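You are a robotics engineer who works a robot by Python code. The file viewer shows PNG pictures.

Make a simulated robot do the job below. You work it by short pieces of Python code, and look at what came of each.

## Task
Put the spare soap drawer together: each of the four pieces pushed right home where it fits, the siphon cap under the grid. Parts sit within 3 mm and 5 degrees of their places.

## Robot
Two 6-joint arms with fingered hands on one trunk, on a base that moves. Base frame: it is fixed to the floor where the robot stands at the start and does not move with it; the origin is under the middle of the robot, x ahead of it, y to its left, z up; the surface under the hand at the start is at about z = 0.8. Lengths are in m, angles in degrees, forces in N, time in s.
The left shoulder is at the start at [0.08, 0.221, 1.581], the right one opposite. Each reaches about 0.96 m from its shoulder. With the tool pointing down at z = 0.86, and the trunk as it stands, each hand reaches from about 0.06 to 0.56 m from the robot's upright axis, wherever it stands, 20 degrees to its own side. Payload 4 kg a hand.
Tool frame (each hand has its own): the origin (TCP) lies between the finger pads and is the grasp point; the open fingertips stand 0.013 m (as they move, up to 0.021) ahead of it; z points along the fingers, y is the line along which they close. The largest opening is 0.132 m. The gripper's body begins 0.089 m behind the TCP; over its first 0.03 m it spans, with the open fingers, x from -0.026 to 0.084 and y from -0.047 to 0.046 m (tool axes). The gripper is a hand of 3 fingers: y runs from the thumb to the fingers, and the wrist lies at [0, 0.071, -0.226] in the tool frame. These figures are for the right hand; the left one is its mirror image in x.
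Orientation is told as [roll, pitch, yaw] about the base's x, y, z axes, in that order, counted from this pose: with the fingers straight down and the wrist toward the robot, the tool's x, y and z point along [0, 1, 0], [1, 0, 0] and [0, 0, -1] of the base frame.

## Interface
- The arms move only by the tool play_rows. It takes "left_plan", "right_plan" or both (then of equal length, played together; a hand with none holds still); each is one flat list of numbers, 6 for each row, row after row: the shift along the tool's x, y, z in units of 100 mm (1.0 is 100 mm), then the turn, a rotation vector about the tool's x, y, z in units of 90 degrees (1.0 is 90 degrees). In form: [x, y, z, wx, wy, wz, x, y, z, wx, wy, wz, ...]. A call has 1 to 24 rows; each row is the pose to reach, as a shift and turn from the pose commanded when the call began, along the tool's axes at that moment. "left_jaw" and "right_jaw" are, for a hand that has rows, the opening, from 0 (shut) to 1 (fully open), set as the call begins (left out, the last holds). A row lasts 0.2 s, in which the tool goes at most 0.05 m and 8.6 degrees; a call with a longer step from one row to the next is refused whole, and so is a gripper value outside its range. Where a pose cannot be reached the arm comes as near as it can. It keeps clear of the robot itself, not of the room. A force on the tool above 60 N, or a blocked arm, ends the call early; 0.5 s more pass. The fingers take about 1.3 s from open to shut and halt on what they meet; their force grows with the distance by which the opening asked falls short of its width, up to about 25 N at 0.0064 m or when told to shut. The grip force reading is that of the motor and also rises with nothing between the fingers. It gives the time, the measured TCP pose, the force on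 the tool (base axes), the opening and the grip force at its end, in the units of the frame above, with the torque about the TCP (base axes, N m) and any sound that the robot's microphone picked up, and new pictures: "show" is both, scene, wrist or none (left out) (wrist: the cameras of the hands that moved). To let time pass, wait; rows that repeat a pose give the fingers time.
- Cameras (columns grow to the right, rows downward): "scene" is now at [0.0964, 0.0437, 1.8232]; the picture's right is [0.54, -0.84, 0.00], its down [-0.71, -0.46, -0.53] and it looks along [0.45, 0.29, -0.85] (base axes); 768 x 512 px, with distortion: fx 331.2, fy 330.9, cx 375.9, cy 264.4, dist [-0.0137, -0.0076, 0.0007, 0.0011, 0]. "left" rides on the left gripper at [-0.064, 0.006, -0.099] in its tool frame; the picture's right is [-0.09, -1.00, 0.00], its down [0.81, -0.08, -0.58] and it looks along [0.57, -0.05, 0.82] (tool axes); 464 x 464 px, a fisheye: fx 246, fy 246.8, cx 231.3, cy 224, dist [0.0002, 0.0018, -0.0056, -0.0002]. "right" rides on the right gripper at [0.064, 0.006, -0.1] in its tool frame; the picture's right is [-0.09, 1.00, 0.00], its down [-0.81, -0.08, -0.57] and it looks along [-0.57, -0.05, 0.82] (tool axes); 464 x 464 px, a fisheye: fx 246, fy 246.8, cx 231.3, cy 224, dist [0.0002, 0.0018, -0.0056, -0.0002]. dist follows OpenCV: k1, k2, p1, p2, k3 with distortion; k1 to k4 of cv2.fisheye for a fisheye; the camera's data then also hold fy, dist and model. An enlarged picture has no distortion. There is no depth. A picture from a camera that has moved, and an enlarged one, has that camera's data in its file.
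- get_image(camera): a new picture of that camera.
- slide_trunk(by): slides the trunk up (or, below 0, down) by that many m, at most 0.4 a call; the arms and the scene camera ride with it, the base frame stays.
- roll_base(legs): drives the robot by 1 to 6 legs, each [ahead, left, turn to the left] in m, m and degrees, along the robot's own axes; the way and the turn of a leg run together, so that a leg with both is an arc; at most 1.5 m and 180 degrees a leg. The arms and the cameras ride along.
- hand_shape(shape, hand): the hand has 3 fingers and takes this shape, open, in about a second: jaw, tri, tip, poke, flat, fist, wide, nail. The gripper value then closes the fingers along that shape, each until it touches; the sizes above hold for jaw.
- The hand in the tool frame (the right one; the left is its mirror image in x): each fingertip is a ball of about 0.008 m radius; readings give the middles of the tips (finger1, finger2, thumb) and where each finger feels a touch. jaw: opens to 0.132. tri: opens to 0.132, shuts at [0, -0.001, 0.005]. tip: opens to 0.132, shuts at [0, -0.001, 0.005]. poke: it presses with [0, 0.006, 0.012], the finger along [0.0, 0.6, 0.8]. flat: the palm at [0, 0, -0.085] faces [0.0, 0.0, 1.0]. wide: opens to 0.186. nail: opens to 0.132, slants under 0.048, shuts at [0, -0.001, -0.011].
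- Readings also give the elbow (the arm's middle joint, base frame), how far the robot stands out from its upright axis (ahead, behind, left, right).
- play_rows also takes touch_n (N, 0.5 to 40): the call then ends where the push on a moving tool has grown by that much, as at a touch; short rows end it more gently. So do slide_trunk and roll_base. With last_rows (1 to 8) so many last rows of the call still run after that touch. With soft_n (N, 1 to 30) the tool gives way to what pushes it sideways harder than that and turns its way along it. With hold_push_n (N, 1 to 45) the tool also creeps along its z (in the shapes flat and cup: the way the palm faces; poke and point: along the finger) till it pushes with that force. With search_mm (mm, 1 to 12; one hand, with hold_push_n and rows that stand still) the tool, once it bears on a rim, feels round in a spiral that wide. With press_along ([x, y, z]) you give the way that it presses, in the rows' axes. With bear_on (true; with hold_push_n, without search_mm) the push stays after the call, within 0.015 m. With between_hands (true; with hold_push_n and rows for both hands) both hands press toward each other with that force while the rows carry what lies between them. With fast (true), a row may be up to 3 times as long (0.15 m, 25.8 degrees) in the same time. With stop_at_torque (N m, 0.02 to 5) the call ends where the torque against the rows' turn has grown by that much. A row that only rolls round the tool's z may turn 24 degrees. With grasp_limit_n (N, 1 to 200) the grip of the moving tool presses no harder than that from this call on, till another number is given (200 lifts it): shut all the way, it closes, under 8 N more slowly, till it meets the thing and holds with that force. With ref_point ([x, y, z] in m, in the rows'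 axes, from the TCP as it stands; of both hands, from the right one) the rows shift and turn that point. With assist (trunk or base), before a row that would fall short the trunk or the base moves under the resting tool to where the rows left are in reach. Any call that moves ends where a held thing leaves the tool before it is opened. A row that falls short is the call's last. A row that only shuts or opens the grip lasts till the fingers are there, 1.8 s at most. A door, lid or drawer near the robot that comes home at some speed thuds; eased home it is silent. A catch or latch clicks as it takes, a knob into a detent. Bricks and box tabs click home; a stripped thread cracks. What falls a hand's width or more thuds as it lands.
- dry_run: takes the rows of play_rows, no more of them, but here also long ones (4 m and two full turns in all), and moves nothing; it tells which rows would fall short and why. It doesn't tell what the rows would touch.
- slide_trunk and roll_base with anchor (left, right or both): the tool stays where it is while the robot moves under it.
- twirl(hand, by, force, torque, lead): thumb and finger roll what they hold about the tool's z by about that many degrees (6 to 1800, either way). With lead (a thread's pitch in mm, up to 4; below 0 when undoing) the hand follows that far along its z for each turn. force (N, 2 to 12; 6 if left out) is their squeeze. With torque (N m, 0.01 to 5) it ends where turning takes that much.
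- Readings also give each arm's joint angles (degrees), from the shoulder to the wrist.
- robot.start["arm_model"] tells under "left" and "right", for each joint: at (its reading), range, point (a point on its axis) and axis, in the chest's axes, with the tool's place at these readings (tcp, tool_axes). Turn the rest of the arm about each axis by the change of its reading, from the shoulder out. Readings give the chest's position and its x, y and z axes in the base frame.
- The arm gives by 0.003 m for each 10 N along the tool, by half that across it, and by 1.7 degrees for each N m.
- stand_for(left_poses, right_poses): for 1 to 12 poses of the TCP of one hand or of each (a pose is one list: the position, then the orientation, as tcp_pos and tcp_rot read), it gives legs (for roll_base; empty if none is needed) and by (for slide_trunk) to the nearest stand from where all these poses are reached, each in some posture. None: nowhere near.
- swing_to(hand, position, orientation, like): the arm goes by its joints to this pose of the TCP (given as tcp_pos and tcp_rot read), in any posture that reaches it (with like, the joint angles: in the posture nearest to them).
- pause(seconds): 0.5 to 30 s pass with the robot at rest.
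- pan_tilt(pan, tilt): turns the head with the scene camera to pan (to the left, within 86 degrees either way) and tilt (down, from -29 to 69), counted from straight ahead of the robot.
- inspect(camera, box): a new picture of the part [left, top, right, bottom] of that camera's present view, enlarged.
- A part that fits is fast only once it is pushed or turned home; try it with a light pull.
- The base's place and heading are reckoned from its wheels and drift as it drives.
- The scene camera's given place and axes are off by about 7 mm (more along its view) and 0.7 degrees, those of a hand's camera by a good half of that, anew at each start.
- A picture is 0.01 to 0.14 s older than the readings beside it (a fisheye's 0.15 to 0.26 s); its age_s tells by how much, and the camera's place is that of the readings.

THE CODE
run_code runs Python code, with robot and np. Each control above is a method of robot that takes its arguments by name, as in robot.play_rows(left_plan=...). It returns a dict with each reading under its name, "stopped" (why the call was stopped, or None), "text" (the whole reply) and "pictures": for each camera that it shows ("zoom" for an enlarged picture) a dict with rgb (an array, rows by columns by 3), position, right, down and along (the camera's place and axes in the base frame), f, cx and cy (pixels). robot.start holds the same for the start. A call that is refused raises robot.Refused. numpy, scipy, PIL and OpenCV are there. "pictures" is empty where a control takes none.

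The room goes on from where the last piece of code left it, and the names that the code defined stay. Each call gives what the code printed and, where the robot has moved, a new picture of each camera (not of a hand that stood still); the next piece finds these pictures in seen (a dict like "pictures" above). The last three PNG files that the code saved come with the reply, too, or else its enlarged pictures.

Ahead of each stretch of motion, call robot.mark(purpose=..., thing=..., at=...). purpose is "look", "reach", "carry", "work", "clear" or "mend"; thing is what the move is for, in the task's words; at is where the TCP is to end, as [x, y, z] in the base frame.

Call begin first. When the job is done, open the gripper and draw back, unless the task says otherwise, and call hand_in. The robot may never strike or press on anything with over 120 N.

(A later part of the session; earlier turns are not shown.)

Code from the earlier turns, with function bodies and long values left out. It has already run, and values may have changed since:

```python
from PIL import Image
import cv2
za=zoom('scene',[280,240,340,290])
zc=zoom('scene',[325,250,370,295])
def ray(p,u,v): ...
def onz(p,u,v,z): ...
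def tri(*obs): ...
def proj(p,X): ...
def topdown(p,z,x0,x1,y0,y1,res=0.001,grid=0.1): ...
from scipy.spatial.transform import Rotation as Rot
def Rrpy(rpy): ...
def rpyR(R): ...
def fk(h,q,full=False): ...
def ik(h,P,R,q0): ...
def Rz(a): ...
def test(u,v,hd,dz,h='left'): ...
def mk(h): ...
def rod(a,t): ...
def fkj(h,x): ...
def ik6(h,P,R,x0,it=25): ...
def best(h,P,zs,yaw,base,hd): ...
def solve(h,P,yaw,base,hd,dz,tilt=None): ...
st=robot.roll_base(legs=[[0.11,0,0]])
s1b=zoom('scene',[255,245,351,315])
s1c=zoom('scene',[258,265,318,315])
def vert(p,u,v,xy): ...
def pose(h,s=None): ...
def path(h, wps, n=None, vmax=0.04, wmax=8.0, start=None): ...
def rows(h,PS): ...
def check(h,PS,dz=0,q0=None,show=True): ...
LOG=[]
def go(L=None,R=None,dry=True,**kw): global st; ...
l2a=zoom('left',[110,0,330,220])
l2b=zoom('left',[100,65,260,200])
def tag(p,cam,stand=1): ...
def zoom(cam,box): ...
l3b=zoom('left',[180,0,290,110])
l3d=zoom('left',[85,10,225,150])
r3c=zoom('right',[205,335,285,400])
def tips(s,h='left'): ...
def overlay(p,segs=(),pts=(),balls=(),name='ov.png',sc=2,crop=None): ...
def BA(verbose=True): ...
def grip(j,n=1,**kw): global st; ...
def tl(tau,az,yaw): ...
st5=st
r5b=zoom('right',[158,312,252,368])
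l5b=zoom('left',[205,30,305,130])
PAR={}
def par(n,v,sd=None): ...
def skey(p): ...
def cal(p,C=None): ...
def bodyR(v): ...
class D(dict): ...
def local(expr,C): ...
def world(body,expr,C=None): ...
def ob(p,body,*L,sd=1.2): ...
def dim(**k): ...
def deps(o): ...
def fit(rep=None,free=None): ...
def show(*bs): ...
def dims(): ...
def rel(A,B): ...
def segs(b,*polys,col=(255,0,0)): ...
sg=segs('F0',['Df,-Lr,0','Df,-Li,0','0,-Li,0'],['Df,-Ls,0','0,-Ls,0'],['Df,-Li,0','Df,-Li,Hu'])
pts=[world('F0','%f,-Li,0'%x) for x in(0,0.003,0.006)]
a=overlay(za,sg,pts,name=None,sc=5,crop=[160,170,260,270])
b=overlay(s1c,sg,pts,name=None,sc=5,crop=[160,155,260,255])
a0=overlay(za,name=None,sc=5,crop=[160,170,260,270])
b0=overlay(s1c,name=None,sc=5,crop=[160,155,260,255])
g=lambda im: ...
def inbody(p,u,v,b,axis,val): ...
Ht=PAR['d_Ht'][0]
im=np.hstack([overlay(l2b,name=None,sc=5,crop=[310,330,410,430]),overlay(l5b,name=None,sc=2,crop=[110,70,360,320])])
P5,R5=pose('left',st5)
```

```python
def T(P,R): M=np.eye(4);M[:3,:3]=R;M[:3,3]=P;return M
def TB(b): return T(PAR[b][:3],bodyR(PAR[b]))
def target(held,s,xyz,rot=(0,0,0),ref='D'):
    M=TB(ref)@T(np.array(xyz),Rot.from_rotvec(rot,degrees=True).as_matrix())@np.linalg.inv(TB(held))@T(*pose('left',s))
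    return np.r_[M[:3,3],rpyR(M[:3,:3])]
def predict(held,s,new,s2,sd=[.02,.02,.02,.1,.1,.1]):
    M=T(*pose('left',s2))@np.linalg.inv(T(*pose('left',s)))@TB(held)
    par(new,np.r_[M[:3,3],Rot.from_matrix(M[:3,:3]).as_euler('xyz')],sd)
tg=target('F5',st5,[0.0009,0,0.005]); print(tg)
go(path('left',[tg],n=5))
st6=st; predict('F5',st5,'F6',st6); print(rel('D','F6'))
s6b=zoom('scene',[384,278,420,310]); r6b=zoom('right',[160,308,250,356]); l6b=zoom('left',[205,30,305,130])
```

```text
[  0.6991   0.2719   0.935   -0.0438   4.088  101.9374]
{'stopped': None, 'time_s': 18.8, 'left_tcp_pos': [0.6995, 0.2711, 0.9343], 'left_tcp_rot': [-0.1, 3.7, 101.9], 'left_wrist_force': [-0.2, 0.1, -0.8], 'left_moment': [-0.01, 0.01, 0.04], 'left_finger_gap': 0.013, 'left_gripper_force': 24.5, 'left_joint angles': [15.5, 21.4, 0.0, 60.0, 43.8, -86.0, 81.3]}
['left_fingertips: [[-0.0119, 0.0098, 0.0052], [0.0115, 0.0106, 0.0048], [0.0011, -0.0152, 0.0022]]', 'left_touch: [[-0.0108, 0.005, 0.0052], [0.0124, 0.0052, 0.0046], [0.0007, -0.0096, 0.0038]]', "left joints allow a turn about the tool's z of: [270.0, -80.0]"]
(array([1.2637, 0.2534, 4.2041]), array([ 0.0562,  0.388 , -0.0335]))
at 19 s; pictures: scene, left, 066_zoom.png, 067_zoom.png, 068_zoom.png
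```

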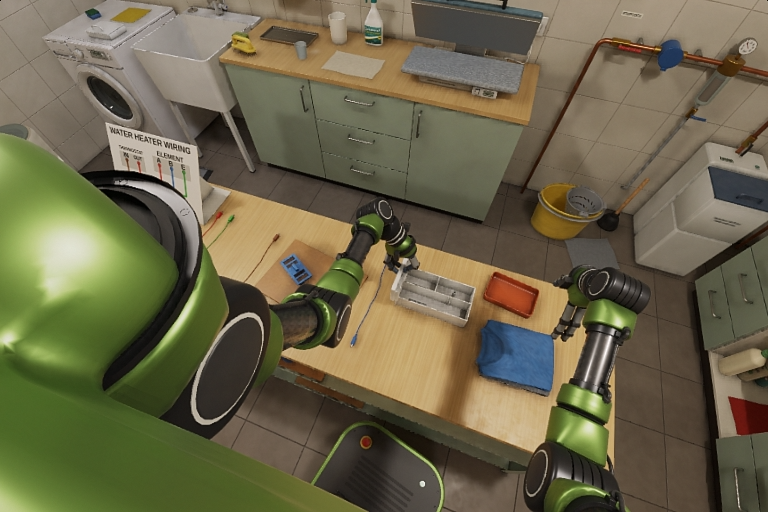

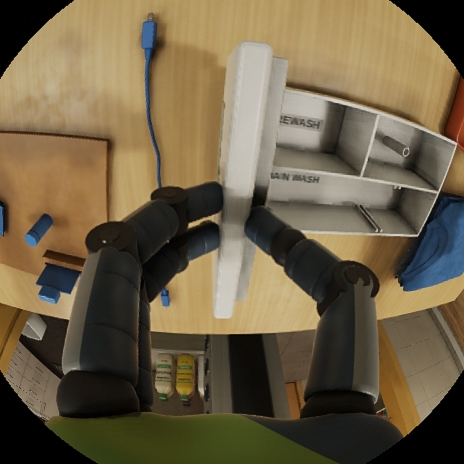

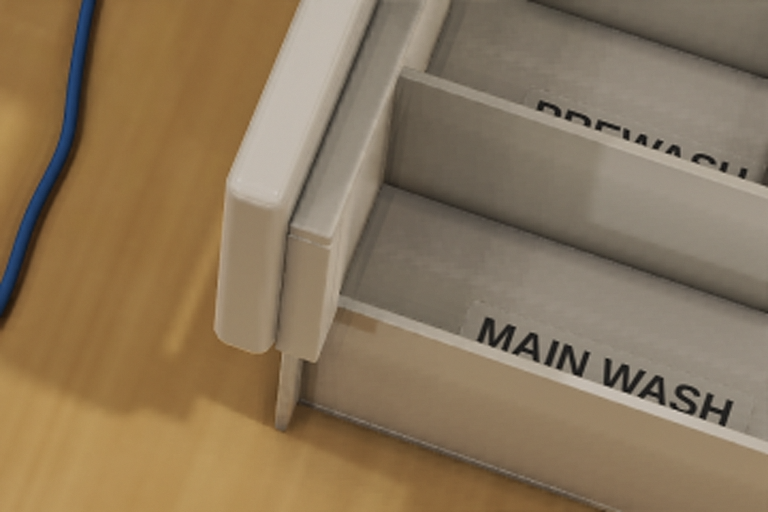

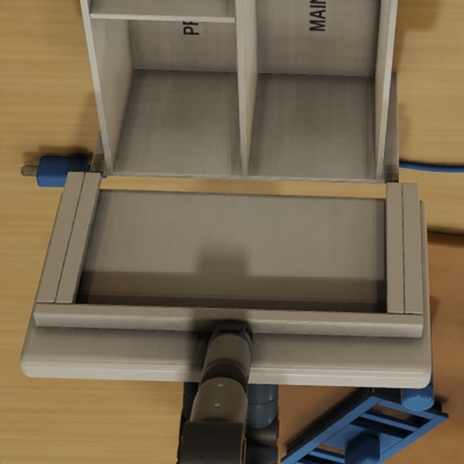

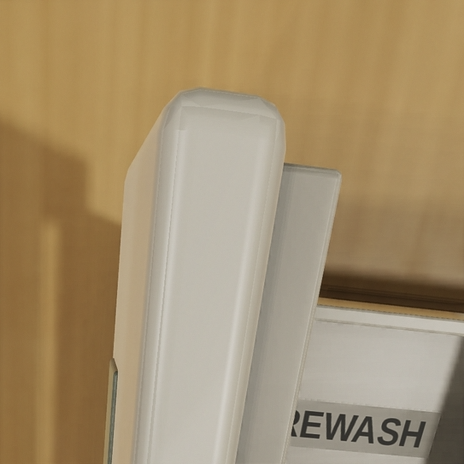

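```python
ob(r6b,'F6',('Df,Lr,0',68,171),('Df,Ls,0',85,172),('Df,Li,0',101,172),('Df,-Li,0',386,183),('Df,-Ls,0',401,183),('Df,-Lr,0',417,184),('Df,Lr,Hu',34,303),('Df,-Lr,Hu',422,315),('Df,Ls,Hu',54,303),('Df,-Ls,Hu',404,314),('Df,Li,Hu',72,303),('Df,-Li,Hu',387,313))
ob(s6b,'F6',('Df,-Lr,0',318,362),('0,-Lr,0',276,348),('Df,-Lr,Ht',333,238),('0,-Lr,Ht',289,226),('Df,-Lr,Hu',331,246),sd=1.8)
ob(s6b,'D',('tp,ym,0',401,71),('0,-Wp,-Hd',276,427),('tp,-Wp,-Hd',288,431),sd=1.8)
ob(r6b,'D',('tp,-Wp,-Hd',397,74),('tp,ym,0',244,176),('tp,-Wd+tw/2,0',380,181),('tp,Wd-tw/2,0',110,173),('xc,Wd-tw,0',90,17),('xc,ym+tw/2,0',236,21))
ob(l6b,'F6',('Df,Lr,Ht',341,172),sd=2)
fit(); print(rel('D','F6'))
def Fm(b): return segs(b,['Df,Lr,Ht','Df,Lr,0','Df,Li,0','Df,Li,Hu'],['Df,-Lr,Ht','Df,-Lr,0','Df,-Li,0','Df,-Li,Hu'],['Df,Ls,0','Df,Ls,Hu'],['Df,-Ls,0','Df,-Ls,Hu'],['Df,-Lr,0','0,-Lr,0','0,-Lr,Ht'])
def Dm(): return segs('D',['0,-Wp,-Hd','0,-Wp,0','0,Wp,0','tp,Wp,0','tp,-Wp,0','tp,-Wp,-Hd'],['tp,-Wd,0','L,-Wd,0','L,Wd,0','tp,Wd,0'],['tp,-Wd+tw,0','L-tw,-Wd+tw,0','L-tw,Wd-tw,0','tp,Wd-tw,0'],['tp,ym-tw/2,0','L-tw,ym-tw/2,0'],['tp,ym+tw/2,0','L-tw,ym+tw/2,0'],['xc-tw/2,ym,0','xc-tw/2,Wd,0'],['xc+tw/2,ym,0','xc+tw/2,Wd,0'],col=(0,255,0))
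sg=Fm('F6')+Dm()
Image.fromarray(np.hstack([overlay(r6b,sg,name=None,sc=5,crop=[55,130,145,220]),overlay(r6b,sg,name=None,sc=5,crop=[345,135,435,225]),overlay(s6b,sg,name=None,sc=3,crop=[230,290,380,440])])).save('ov.png')
```

```text
iters 4 rms 0.55
(array([ 0.434 , -0.2549,  4.3225]), array([-0.2183, -0.0865,  0.147 ]))
at 19 s; pictures: ov.png
```

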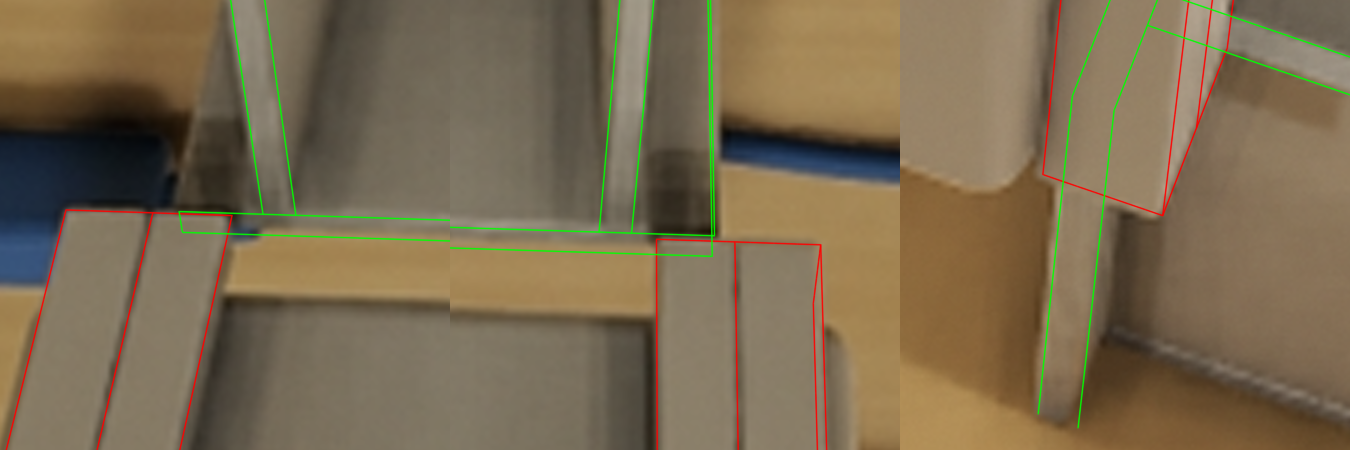

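```python
robot.mark(purpose='work',thing='drawer front',at=[0.6995,0.2711,0.873])
base=np.r_[st['left_tcp_pos'],st['left_tcp_rot']]
dxy=bodyR(PAR['D'])@np.array([0.0002,0.0002,0])
PS=[base+np.r_[dxy[:2],-d/1000,0,0,0] for d in (2,4,5.5,7,8.5,10.5,14,19,24,29,34,39,44,49,53,56,58,59.5,61,62.5,64)]
go(PS,touch_n=6)
st7=st; predict('F6',st6,'F7',st7); print(rel('D','F7')); print(st['text'][-300:])
s7b=zoom('scene',[384,278,429,318]); r7b=zoom('right',[160,295,250,350])
```

```text
{'stopped': "stopped in row 6 (left hand): the force on the tool changed by as much as was asked; the commanded pose now lies on the row's line, as far along as the tool got", 'time_s': 20.4, 'left_tcp_pos': [0.7009, 0.271, 0.9308], 'left_tcp_rot': [-0.1, 3.9, 101.8], 'left_wrist_force': [-0.2, -0.2, 0.6], 'left_moment': [0.0, -0.02, 0.01], 'left_finger_gap': 0.0137, 'left_gripper_force': 25.6, 'left_joint angles': [15.4, 21.8, 0.0, 58.9, 44.0, -85.5, 80.9]}
['left_fingertips: [[-0.0117, 0.01, 0.0039], [0.0121, 0.01, 0.0038], [0.0, -0.0151, 0.0017]]', 'left_touch: [[-0.0101, 0.0044, 0.0057], [0.0116, 0.0054, 0.0054], [0.0001, -0.0102, 0.0038]]', "left joints allow a turn about the tool's z of: [270.0, -80.0]", "stopped in row 6 (left hand): the force on the tool changed by as much as was asked; the commanded pose now lies on the row's line, as far along as the tool got"]
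(array([1.0633, 1.0803, 0.8498]), array([-0.219 , -0.2863,  0.0466]))
: [0.115, 0.0006, 1.5816]
chest axes: [[1.0, -0.0024, -0.0031], [0.0024, 1.0, -0.0005], [0.0031, 0.0005, 1.0]]
head pan, tilt: [32.7, 57.9]
stopped in row 6 (left hand): the force on the tool changed by as much as was asked; the commanded pose now lies on the row's line, as far along as the tool got
at 20 s; pictures: scene, 072_zoom.png, 073_zoom.png
```

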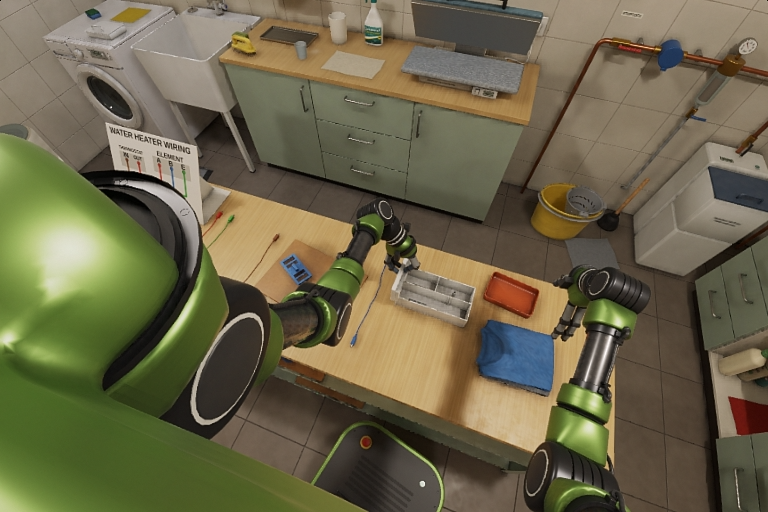

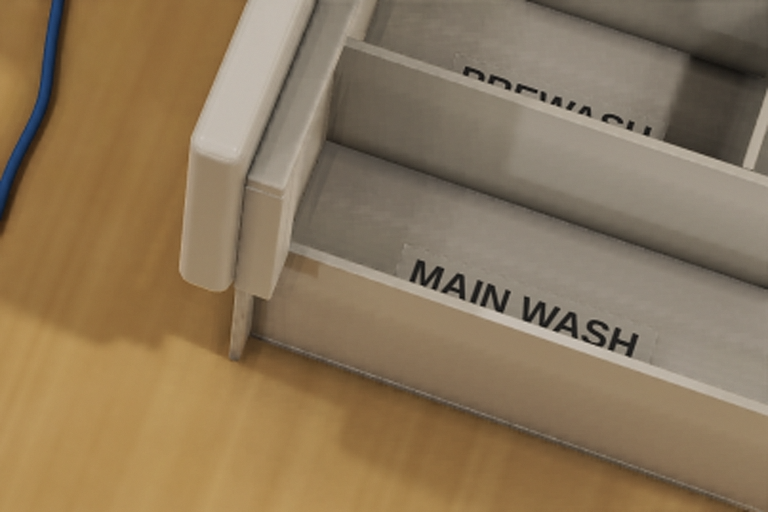

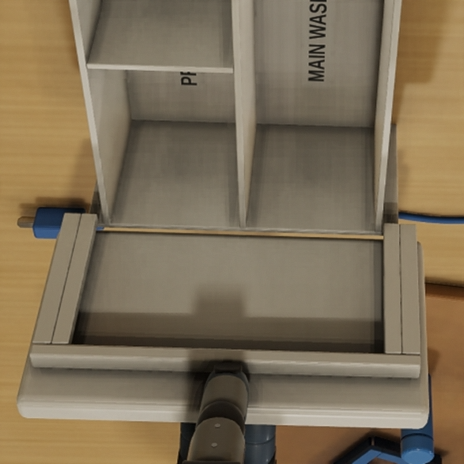

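```python
r7c=zoom('right',[163,312,193,342]); r7d=zoom('right',[217,314,247,344]); s7c=zoom('scene',[387,288,405,308])
sg=Fm('F7')+Dm()
Image.fromarray(np.hstack([overlay(r7c,name=None,sc=1),overlay(r7d,name=None,sc=1),overlay(s7c,name=None,sc=1)[:464,130:650]])).save('ov0.png')
Image.fromarray(np.hstack([overlay(r7c,sg,name=None,sc=1),overlay(r7d,sg,name=None,sc=1),overlay(s7c,sg,name=None,sc=1)[:464,130:650]])).save('ov.png')
```

```text
at 20 s; pictures: ov0.png, ov.png
```

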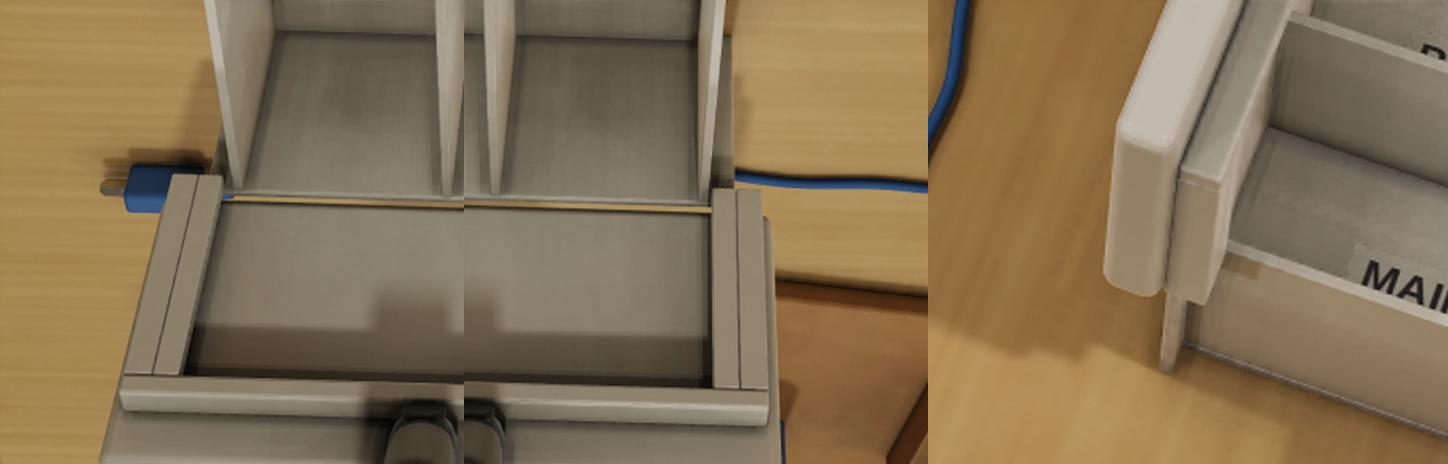

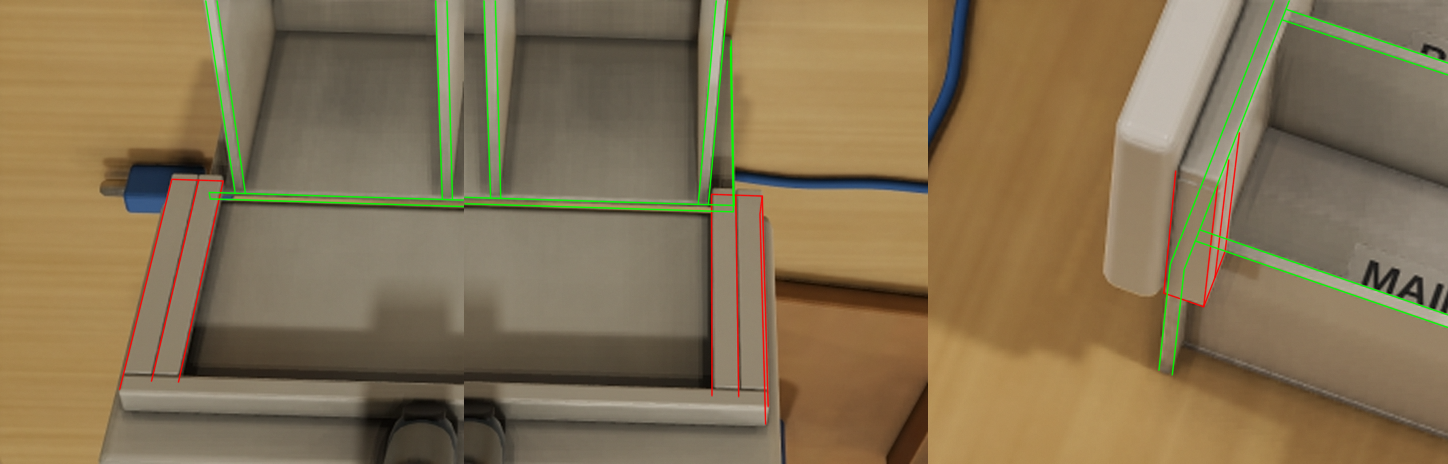

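```python
ob(r7b,'F7',('Df,Lr,0',64,212),('Df,Ls,0',81,213),('Df,Li,0',97,214),('Df,-Li,0',384,223),('Df,-Ls,0',399,224),('Df,-Lr,0',415,224),('Df,Lr,Hu',31,343),('Df,-Lr,Hu',419,355),('Df,Ls,Hu',51,343),('Df,-Ls,Hu',402,354),('Df,Li,Hu',69,343),('Df,-Li,Hu',384,354))
ob(r7b,'D',('tp,-Wp,-Hd',396,124),('tp,ym,0',242,226),('tp,-Wd+tw/2,0',379,230),('tp,Wd-tw/2,0',107,223),('xc,Wd-tw,0',87,67),('xc,ym+tw/2,0',233,71))
ob(s7b,'F7',('Df,-Lr,0',269,299),('0,-Lr,0',235,289),('Df,-Lr,Ht',283,189),('0,-Lr,Ht',247,181),('Df,-Lr,Hu',281,196),sd=1.5)
ob(s7b,'D',('tp,ym,0',344,41),('0,-Wp,-Hd',229,358),('tp,-Wp,-Hd',239,362),sd=1.5)
fit(); print(rel('D','F7')); dims()
Image.fromarray(np.hstack([overlay(r7c,name=None,sc=6,crop=[160,130,270,230]),overlay(r7d,name=None,sc=6,crop=[200,145,310,245])])).save('ov0.png')
sg=Fm('F7')+Dm()
Image.fromarray(np.hstack([overlay(r7c,sg,name=None,sc=6,crop=[160,130,270,230]),overlay(r7d,sg,name=None,sc=6,crop=[200,145,310,245])])).save('ov.png')
```

```text
iters 3 rms 0.56
(array([1.3676, 1.1114, 0.4164]), array([-0.3194, -0.1478, -0.0853]))
{'L': ((232.5), 0.4), 'Wd': ((61.8), 0.2), 'Wp': ((69.3), 0.2), 'tp': ((3.3), 0.2), 'tw': ((2.9), 0.2), 'Hd': ((56.4), 0.3), 'xc': ((111.2), 0.3), 'ym': ((0.3), 0.2), 'xp': ((172.8), 0.4), 'yp': ((30.6), 0.3), 'zp': ((17.8), 0.5), 'xs': ((168.0), 10.0), 'Lr': ((78.0), 0.2), 'Ls': ((70.4), 0.2), 'Li': ((63.4), 0.2), 'Df': ((9.2), 0.2), 'Ht': ((59.1), 0.5), 'Hu': ((56.7), 0.2)}
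at 20 s; pictures: ov0.png, ov.png
```

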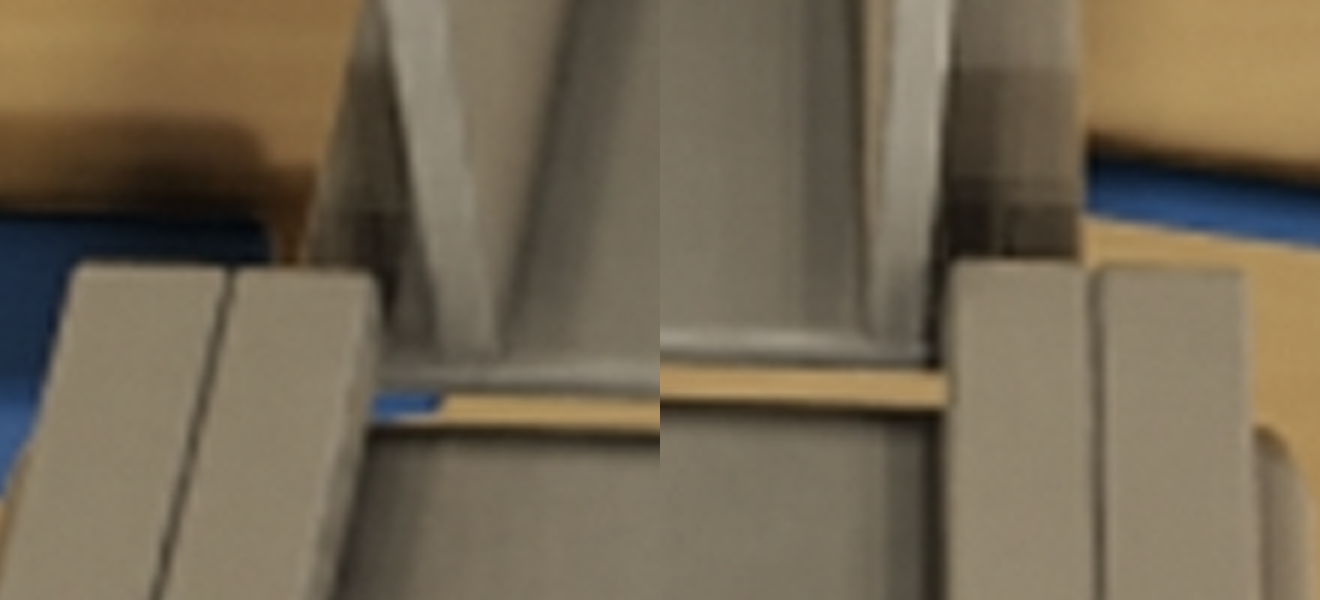

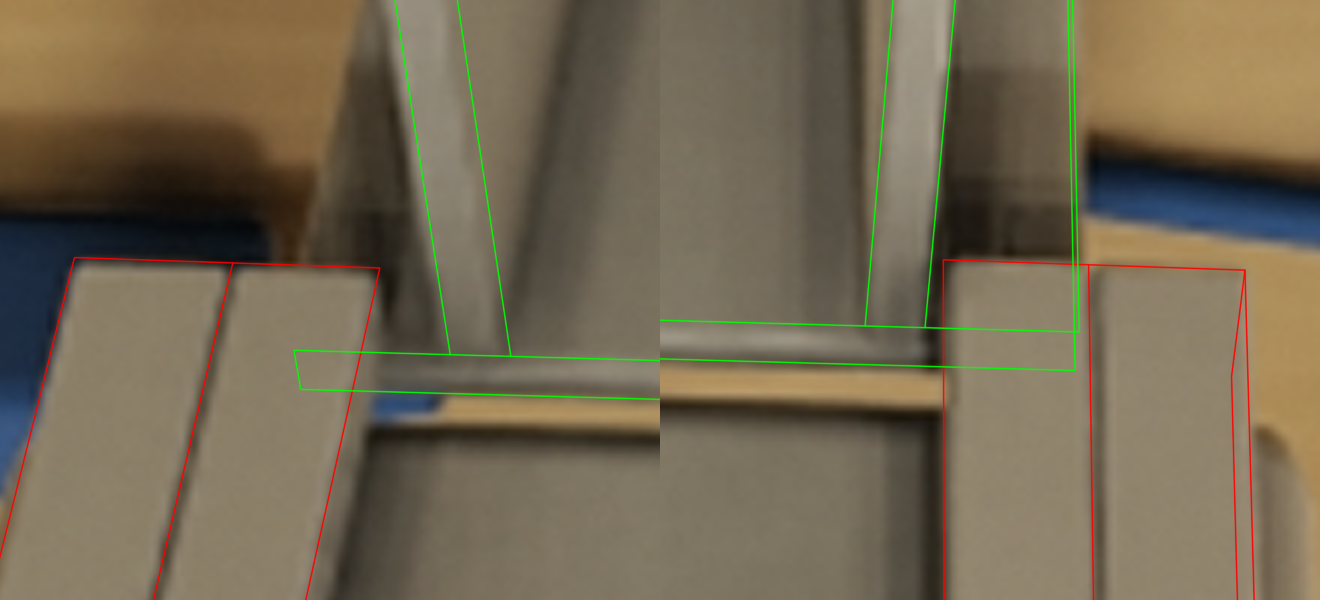

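```python
robot.mark(purpose='work',thing='drawer front',at=[0.6995,0.272,0.873])
base=np.r_[st['left_tcp_pos'],st['left_tcp_rot']]
dxy=bodyR(PAR['D'])@np.array([-0.0011,-0.0011,0])
PS=[base+np.r_[dxy[:2],-d/1000,0,0,0] for d in (-0.8,-0.5,0.5,1.7,3,4.5,6.5,10,15,20,25,30,35,40,45,49,52,54,55.5,57,58.5,60)]
go(PS,touch_n=5)
st8=st; predict('F7',st7,'F8',st8); print(rel('D','F8')); print(st['chest position'])
s8b=zoom('scene',[384,278,429,318]); r8b=zoom('right',[160,295,250,350])
```

```text
{'stopped': "stopped in row 6 (left hand): the force on the tool changed by as much as was asked; the commanded pose now lies on the row's line, as far along as the tool got", 'time_s': 22.2, 'left_tcp_pos': [0.6993, 0.272, 0.9326], 'left_tcp_rot': [-0.1, 3.9, 101.8], 'left_wrist_force': [0.4, -0.9, 1.7], 'left_moment': [0.0, 0.02, -0.01], 'left_finger_gap': 0.0137, 'left_gripper_force': 24.8, 'left_joint angles': [15.5, 21.6, 0.0, 59.2, 43.9, -85.6, 80.9]}
['left_fingertips: [[-0.0117, 0.01, 0.0039], [0.0121, 0.01, 0.0038], [0.0, -0.0151, 0.0017]]', 'left_touch: [[-0.0105, 0.0048, 0.0048], [0.0122, 0.0055, 0.0054], [-0.0005, -0.0105, 0.0045]]', "left joints allow a turn about the tool's z of: [270.0, -80.0]", "stopped in row 6 (left hand): the force on the tool changed by as much as was asked; the commanded pose now lies on the row's line, as far along as the tool got"]
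(array([ 0.0582, -0.247 ,  2.2165]), array([-0.3194, -0.1478, -0.0853]))
[0.1148, 0.0005, 1.5816]
at 22 s; pictures: scene, 080_zoom.png, 081_zoom.png
```

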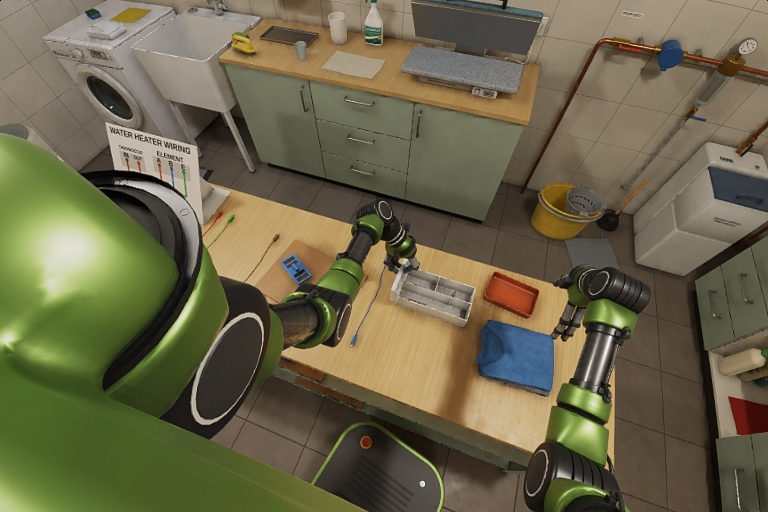

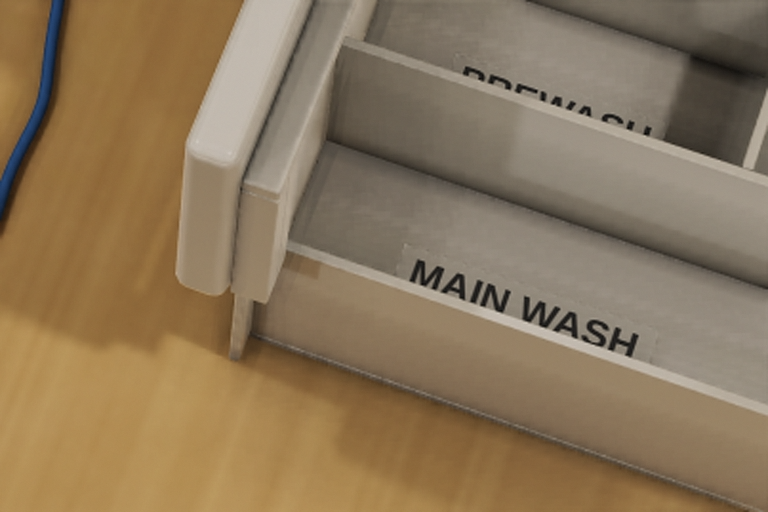

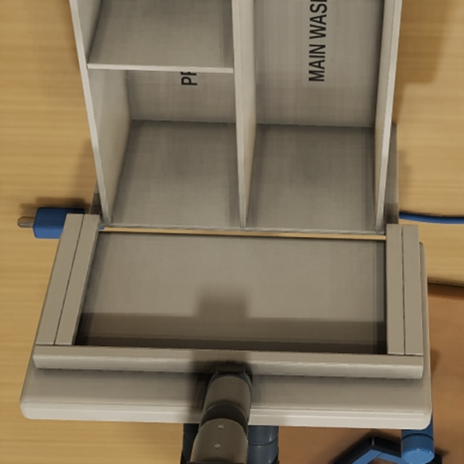

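```python
r8c=zoom('right',[163,312,193,342]); r8d=zoom('right',[217,314,247,344]); s8c=zoom('scene',[387,270,440,310]); l8a=zoom('left',[225,45,425,245]); l8b=zoom('left',[235,45,315,125])
print(s8c['f'],r8c['f'])
uv=proj(cal(s8c),world('D','0,-Wp,0'))[0].astype(int)
a=overlay(s8c,name=None,sc=7,crop=[uv[0]-70,uv[1]-80,uv[0]+50,uv[1]+90])
Image.fromarray(a).save('ov0.png'); print(uv)
Image.fromarray(l8a['rgb']).resize((928,928),Image.BICUBIC).save('ov1.png')
Image.fromarray(np.hstack([overlay(r8c,name=None,sc=6,crop=[160,130,270,230]),overlay(r8d,name=None,sc=6,crop=[200,145,310,245])])).save('ov.png')
```

```text
4234.3 1730.9
[149 364]
at 22 s; pictures: ov0.png, ov1.png, ov.png
```

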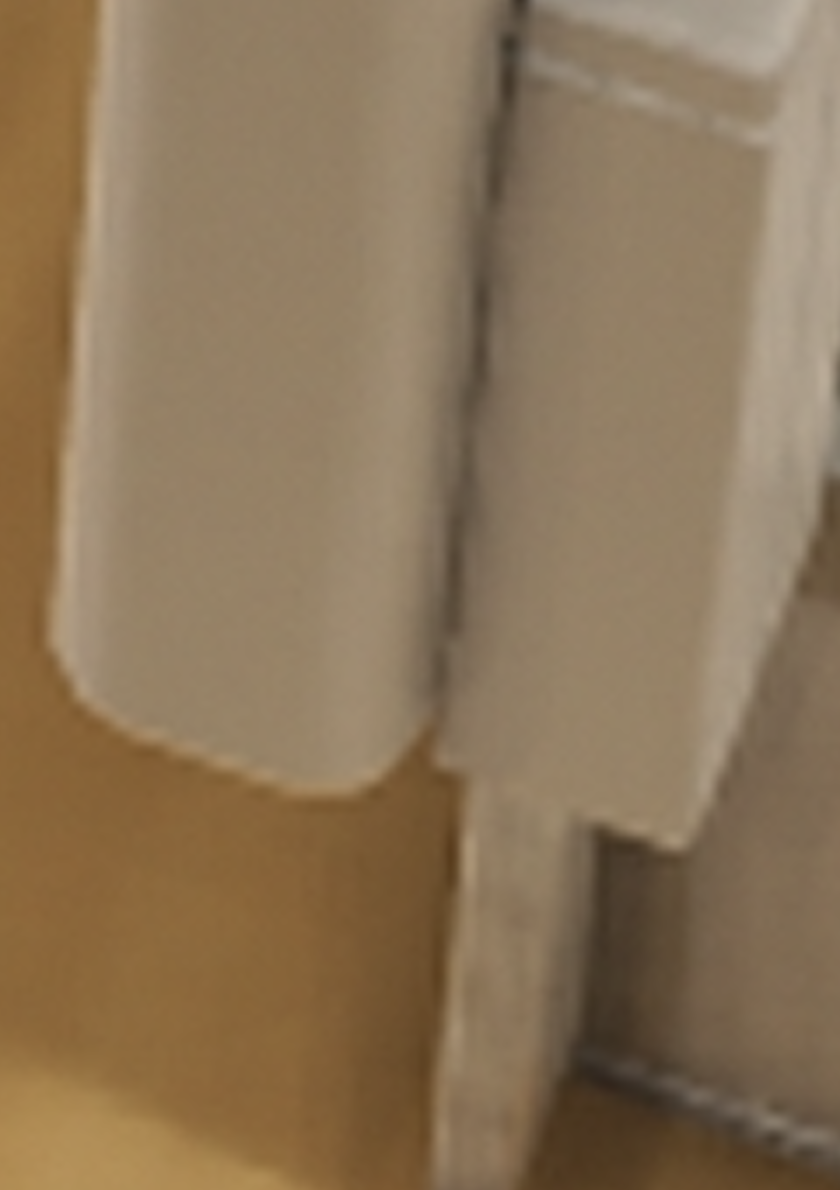

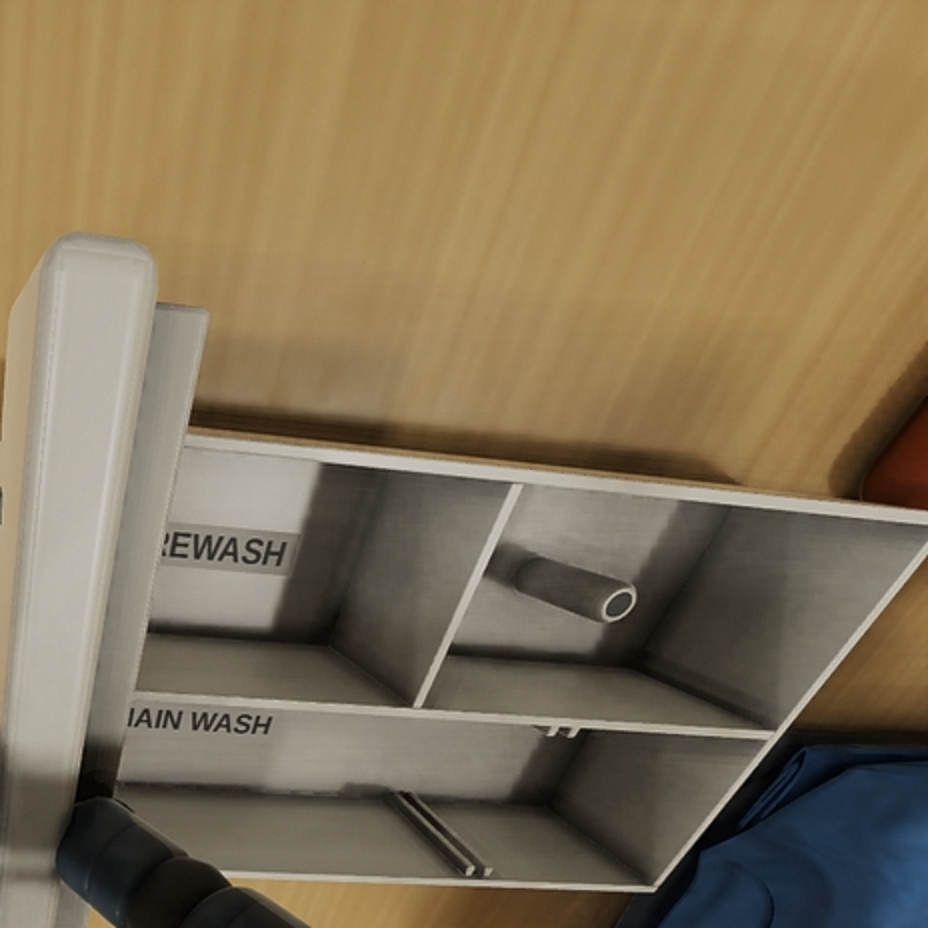

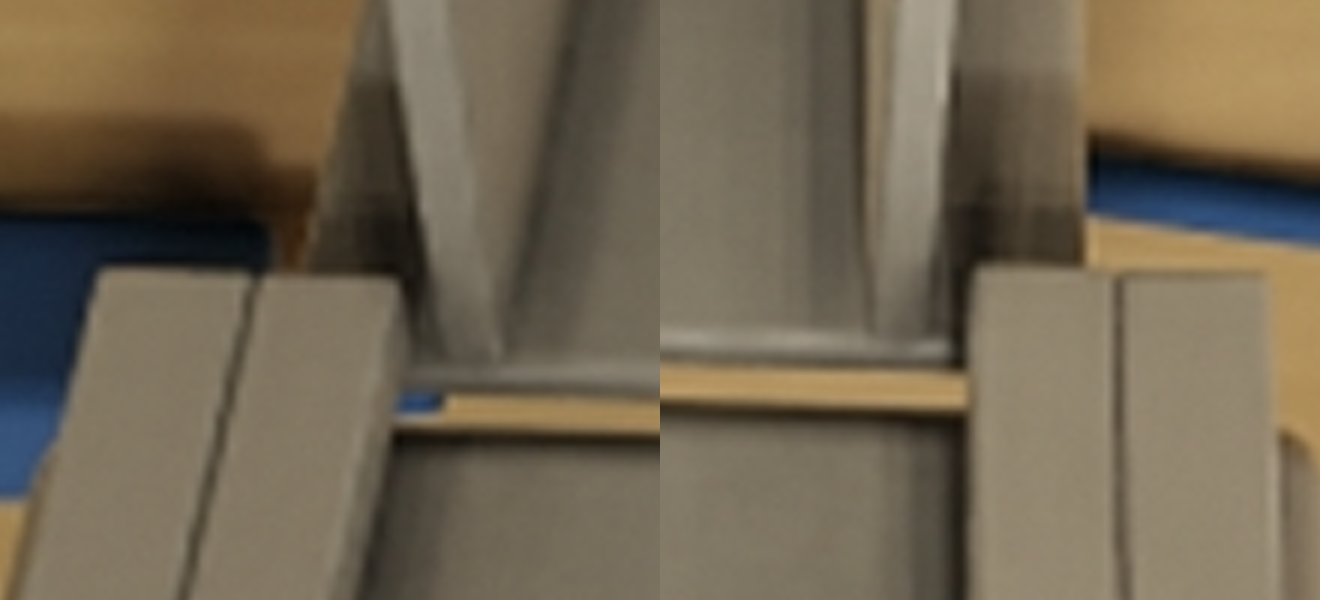

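```python
Wp=PAR['d_Wp'][0]
for uv in ((145.0,397.9),(140.7,440.7),(158.6,402.1),(153.6,445)): print('plate',inbody(s8c,*uv,'D',1,-Wp))
for uv in ((141.0,392.9),(176.4,404.7)): print('rail',inbody(s8c,*uv,'D',2,0.0003))
for uv in ((153.5,289.5),(189.5,295)): print('ledge',inbody(s8c,*uv,'D',1,-0.078))
def cr(x,y,x0,y0,sc=6): return x0+(x+0.5)/sc-0.5,y0+(y+0.5)/sc-0.5
print('far: plate outer',inbody(r8c,*cr(450,393,160,130),'D',2,0),'plate corner',inbody(r8c,*cr(303,268,160,130),'D',0,0.0033))
for x,y in((100,268),(258,274),(400,279)): print(' rail',inbody(r8c,*cr(x,y,160,130),'D',2,0))
print(' wall',inbody(r8c,*cr(410,200,160,130),'D',2,0),inbody(r8c,*cr(470,200,160,130),'D',2,0))
print('near: plate outer',inbody(r8d,*cr(930-660,369,200,145),'D',2,0),'plate edge',inbody(r8d,*cr(1086-660,250,200,145),'D',0,0.0033))
for x,y in((973,267),(1120,271),(1268,273)): print(' rail',inbody(r8d,*cr(x-660,y,200,145),'D',2,0))
print(' wall',inbody(r8d,*cr(885-660,150,200,145),'D',2,0),inbody(r8d,*cr(945-660,150,200,145),'D',2,0))
print('left cam: ledge edge',[inbody(l8a,u/2,v/2,'D',2,0.0595) for u,v in((208,312),(186,448),(134,692),(116,785))])
print('left cam: cross wall',[inbody(l8a,u/2,v/2,'D',2,0.0) for u,v in((518,485),(420,708))],'pipe',inbody(l8a,621/2,603/2,'D',2,-0.0178),'far wall',[inbody(l8a,u/2,v/2,'D',2,0.0) for u,v in((190,441),(900,514))],'near',[inbody(l8a,u/2,v/2,'D',2,0.0) for u,v in((240,875),(650,889))])
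```

```text
plate [ -0.2462 -69.3013 -19.3152]
plate [ -0.1556 -69.3013 -44.896 ]
plate [  3.3984 -69.3013 -19.0261]
plate [  3.3808 -69.3013 -44.7807]
rail [  0.6151 -77.5105   0.3   ]
rail [  9.9077 -77.3925   0.3   ]
ledge [  1.1014 -78.      58.2533]
ledge [  9.9405 -78.      61.656 ]
far: plate outer [ 1.5538 61.7349  0.    ] plate corner [ 3.3    69.7392 -5.2371]
 rail [11.2459 77.5752  0.    ]
 rail [11.1381 70.0556  0.    ]
 rail [11.074  63.2882  0.    ]
 wall [17.6606 62.2203  0.    ] [17.809  59.3655  0.    ]
near: plate outer [  1.6463 -62.2461   0.    ] plate edge [  3.3    -69.8625  -5.494 ]
 rail [ 10.4438 -63.8569   0.    ]
 rail [ 10.4759 -70.9651   0.    ]
 rail [ 10.6792 -78.1138   0.    ]
 wall [ 19.9828 -59.1189   0.    ] [ 20.1316 -61.9795   0.    ]
left cam: ledge edge [array([ 9.5763, 77.3558, 59.5   ]), array([10.2744, 61.8009, 59.5   ]), array([ 9.6918, 24.1526, 59.5   ]), array([ 9.7549,  5.0823, 59.5   ])]
left cam: cross wall [array([109.0658,  58.4338,  -0.    ]), array([110.2583,   1.8324,  -0.    ])] pipe [170.6219  30.849  -17.8   ] far wall [array([27.9271, 60.404 ,  0.    ]), array([212.9469,  60.6023,   0.    ])] near [array([ 74.4134, -59.981 ,   0.    ]), array([227.0343, -59.8597,   0.    ])]
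at 22 s; pictures: none, as the robot has not moved
```

```python
def press(n,search=None,rows_=3,**kw):
    global st
    P,R=pose('left'); a=dict(left_plan=[0.0]*6*rows_,hold_push_n=n,press_along=[float(x) for x in R.T@[0,0,-1]])
    if search: a['search_mm']=search
    st=robot.play_rows(**a,**kw); LOG.append(st)
    print('\n'.join(l for l in st['text'].split('\n') if not l.startswith(('right','trunk','robot x','stands','chest','head','left_elbow','left_shape'))))
    return st
robot.mark(purpose='work',thing='drawer front',at=[0.6995,0.272,0.874])
press(12,search=3)
st9=st; predict('F7',st7,'F9',st9); print(rel('D','F9'))
s9b=zoom('scene',[384,278,429,318]); r9b=zoom('right',[160,295,250,350])
```

```text
time_s: 28.8
left_tcp_pos: [0.7002, 0.2746, 0.8747]
left_tcp_rot: [0.5, 5.1, 101.8]
left_wrist_force: [-2.5, -0.4, 3.5]
left_mean force: [-0.33, -0.12, 2.34]
left_moment: [-0.04, 0.01, 0.01]
left_finger_gap: 0.0137
left_gripper_force: 24.9
left_fingertips: [[-0.0117, 0.01, 0.0039], [0.0121, 0.01, 0.0038], [0.0, -0.0153, 0.0034]]
left_touch: [[-0.0122, 0.0048, 0.0047], [0.0119, 0.0049, 0.0052], [-0.0008, -0.0101, 0.0043]]
left_joint angles: [16.3, 28.7, 0.0, 37.1, 46.7, -76.3, 69.7]
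left joints allow a turn about the tool's z of: [10.0, -80.0]
the left tool went since the first touch: [0.0011, 0.0019, -0.057]
heard: snap
stopped in row 3 (left hand): it sank and bears again, or is held from two sides; the commanded pose is now the measured one
(array([ -0.8511,   0.439 , -55.4929]), array([-0.92  , -1.3465, -0.135 ]))
at 29 s; pictures: scene, left, 089_zoom.png, 090_zoom.png
```

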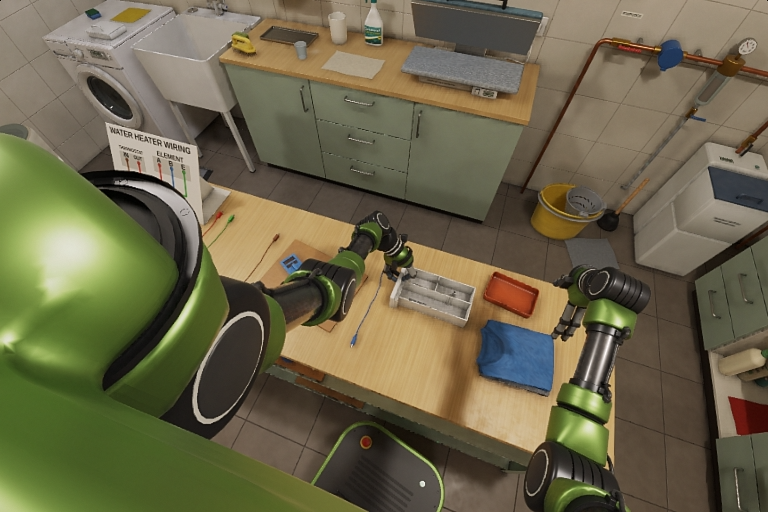

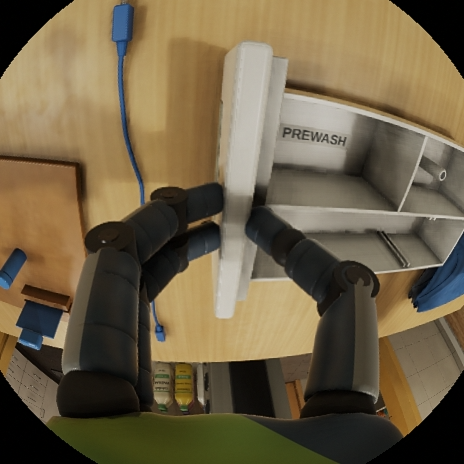

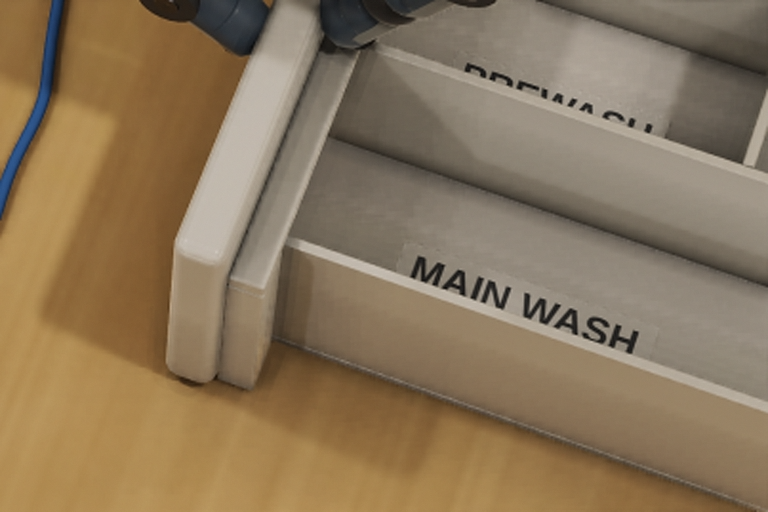

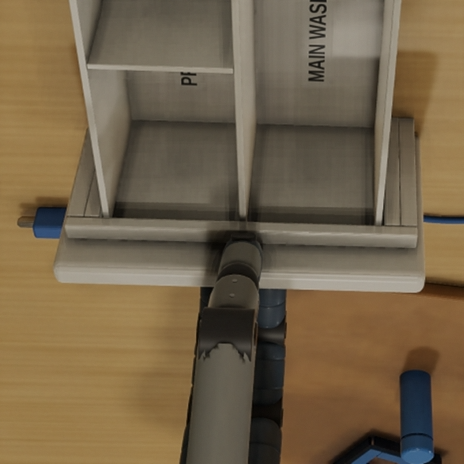

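```python
for uv in ((265,291),(230,282)): print('ledge top',inbody(s9b,*uv,'D',1,-0.078))
print('ledge underside',inbody(r9b,66,216,'D',0,0.0095),inbody(r9b,417,227,'D',0,0.0095),'plate ref',inbody(r9b,87,67,'D',2,0))
base=np.r_[st['left_tcp_pos'],st['left_tcp_rot']]
robot.mark(purpose='work',thing='drawer front',at=[0.700,0.2746,0.879])
go([base+[0,0,d/1000,0,0,0] for d in (1.5,3,4,4,4)],touch_n=8)
s10b=zoom('scene',[384,278,429,318]); r10b=zoom('right',[160,295,250,350]); print(st.get('left_mean force'))
```

```text
ledge top [  9.5321 -78.       7.6448]
ledge top [  0.4424 -78.       5.9464]
ledge underside [ 9.5    78.1461  0.038 ] [  9.5    -77.5051   0.3128] plate ref [111.7419  59.0349   0.    ]
{'stopped': None, 'time_s': 30.0, 'left_tcp_pos': [0.7001, 0.2729, 0.8769], 'left_tcp_rot': [0.5, 5.1, 101.7], 'left_wrist_force': [-0.7, 0.4, -2.6], 'left_moment': [0.07, 0.0, 0.04], 'left_finger_gap': 0.0135, 'left_gripper_force': 25.0, 'left_joint angles': [16.1, 28.1, 0.0, 38.5, 46.4, -76.8, 70.4]}
['left_mean force: [0.31, 1.05, -1.96]', 'left_fingertips: [[-0.0117, 0.01, 0.0039], [0.0121, 0.01, 0.0038], [0.0, -0.0153, 0.0034]]', 'left_touch: [[-0.0124, 0.0051, 0.0048], [0.0125, 0.0043, 0.0053], [0.0002, -0.01, 0.0015]]', "left joints allow a turn about the tool's z of: [20.0, -80.0]"]
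[0.31, 1.05, -1.96]
at 30 s; pictures: scene, 094_zoom.png, 095_zoom.png
```

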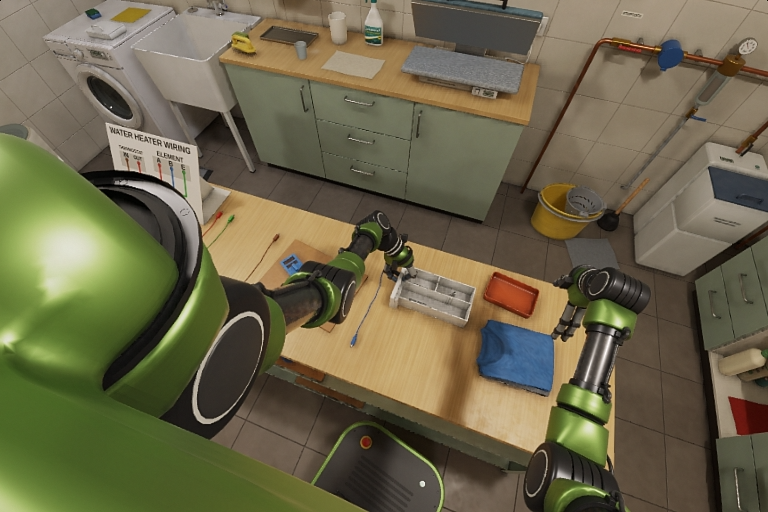

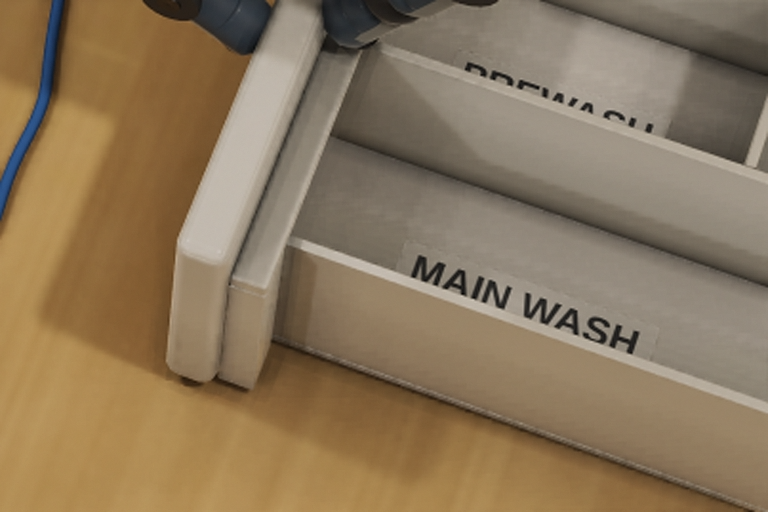

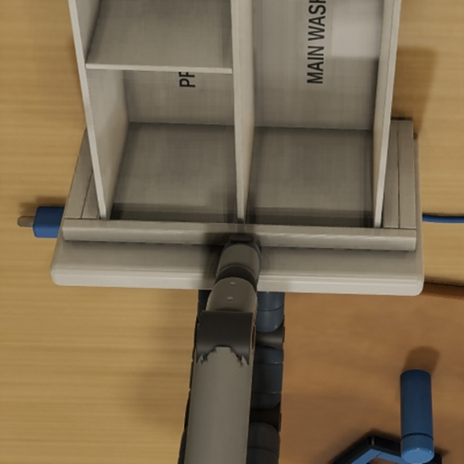

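```python
st10=st
def grid_crop(p,box,sc,step=10,gamma=0.7):
    im=overlay(p,name=None,sc=sc,crop=box); im=np.ascontiguousarray((255*(im/255.)**gamma).astype(np.uint8))
    for x in range(int(np.ceil(box[0]/step))*step,box[2],step):
        c=int((x-box[0]+0.5)*sc); cv2.line(im,(c,0),(c,6),(255,255,0),1)
        if x%(2*step)==0: cv2.putText(im,str(x),(c-12,18),0,0.4,(255,255,0),1)
    for y in range(int(np.ceil(box[1]/step))*step,box[3],step):
        r=int((y-box[1]+0.5)*sc); cv2.line(im,(0,r),(6,r),(255,255,0),1)
        if y%(2*step)==0: cv2.putText(im,str(y),(8,r+4),0,0.4,(255,255,0),1)
    return im
def sheet(ims,name):
    H=max(i.shape[0] for i in ims); Image.fromarray(np.hstack([np.pad(i,((0,H-i.shape[0]),(0,4),(0,0))) for i in ims])).save(name)
r10c=zoom('right',[250,340,285,385]); l10c=zoom('left',[5,275,85,355])
sheet([grid_crop(zc,[200,200,450,450],2,20),grid_crop(s1b,[445,345,612,512],3),grid_crop(r3c,[270,60,370,260],3)],'ov0.png')
sheet([r10c['rgb'],l10c['rgb'],grid_crop(l3d,[300,0,430,232],2)],'ov1.png')
```

```text
at 30 s; pictures: ov0.png, ov1.png
```

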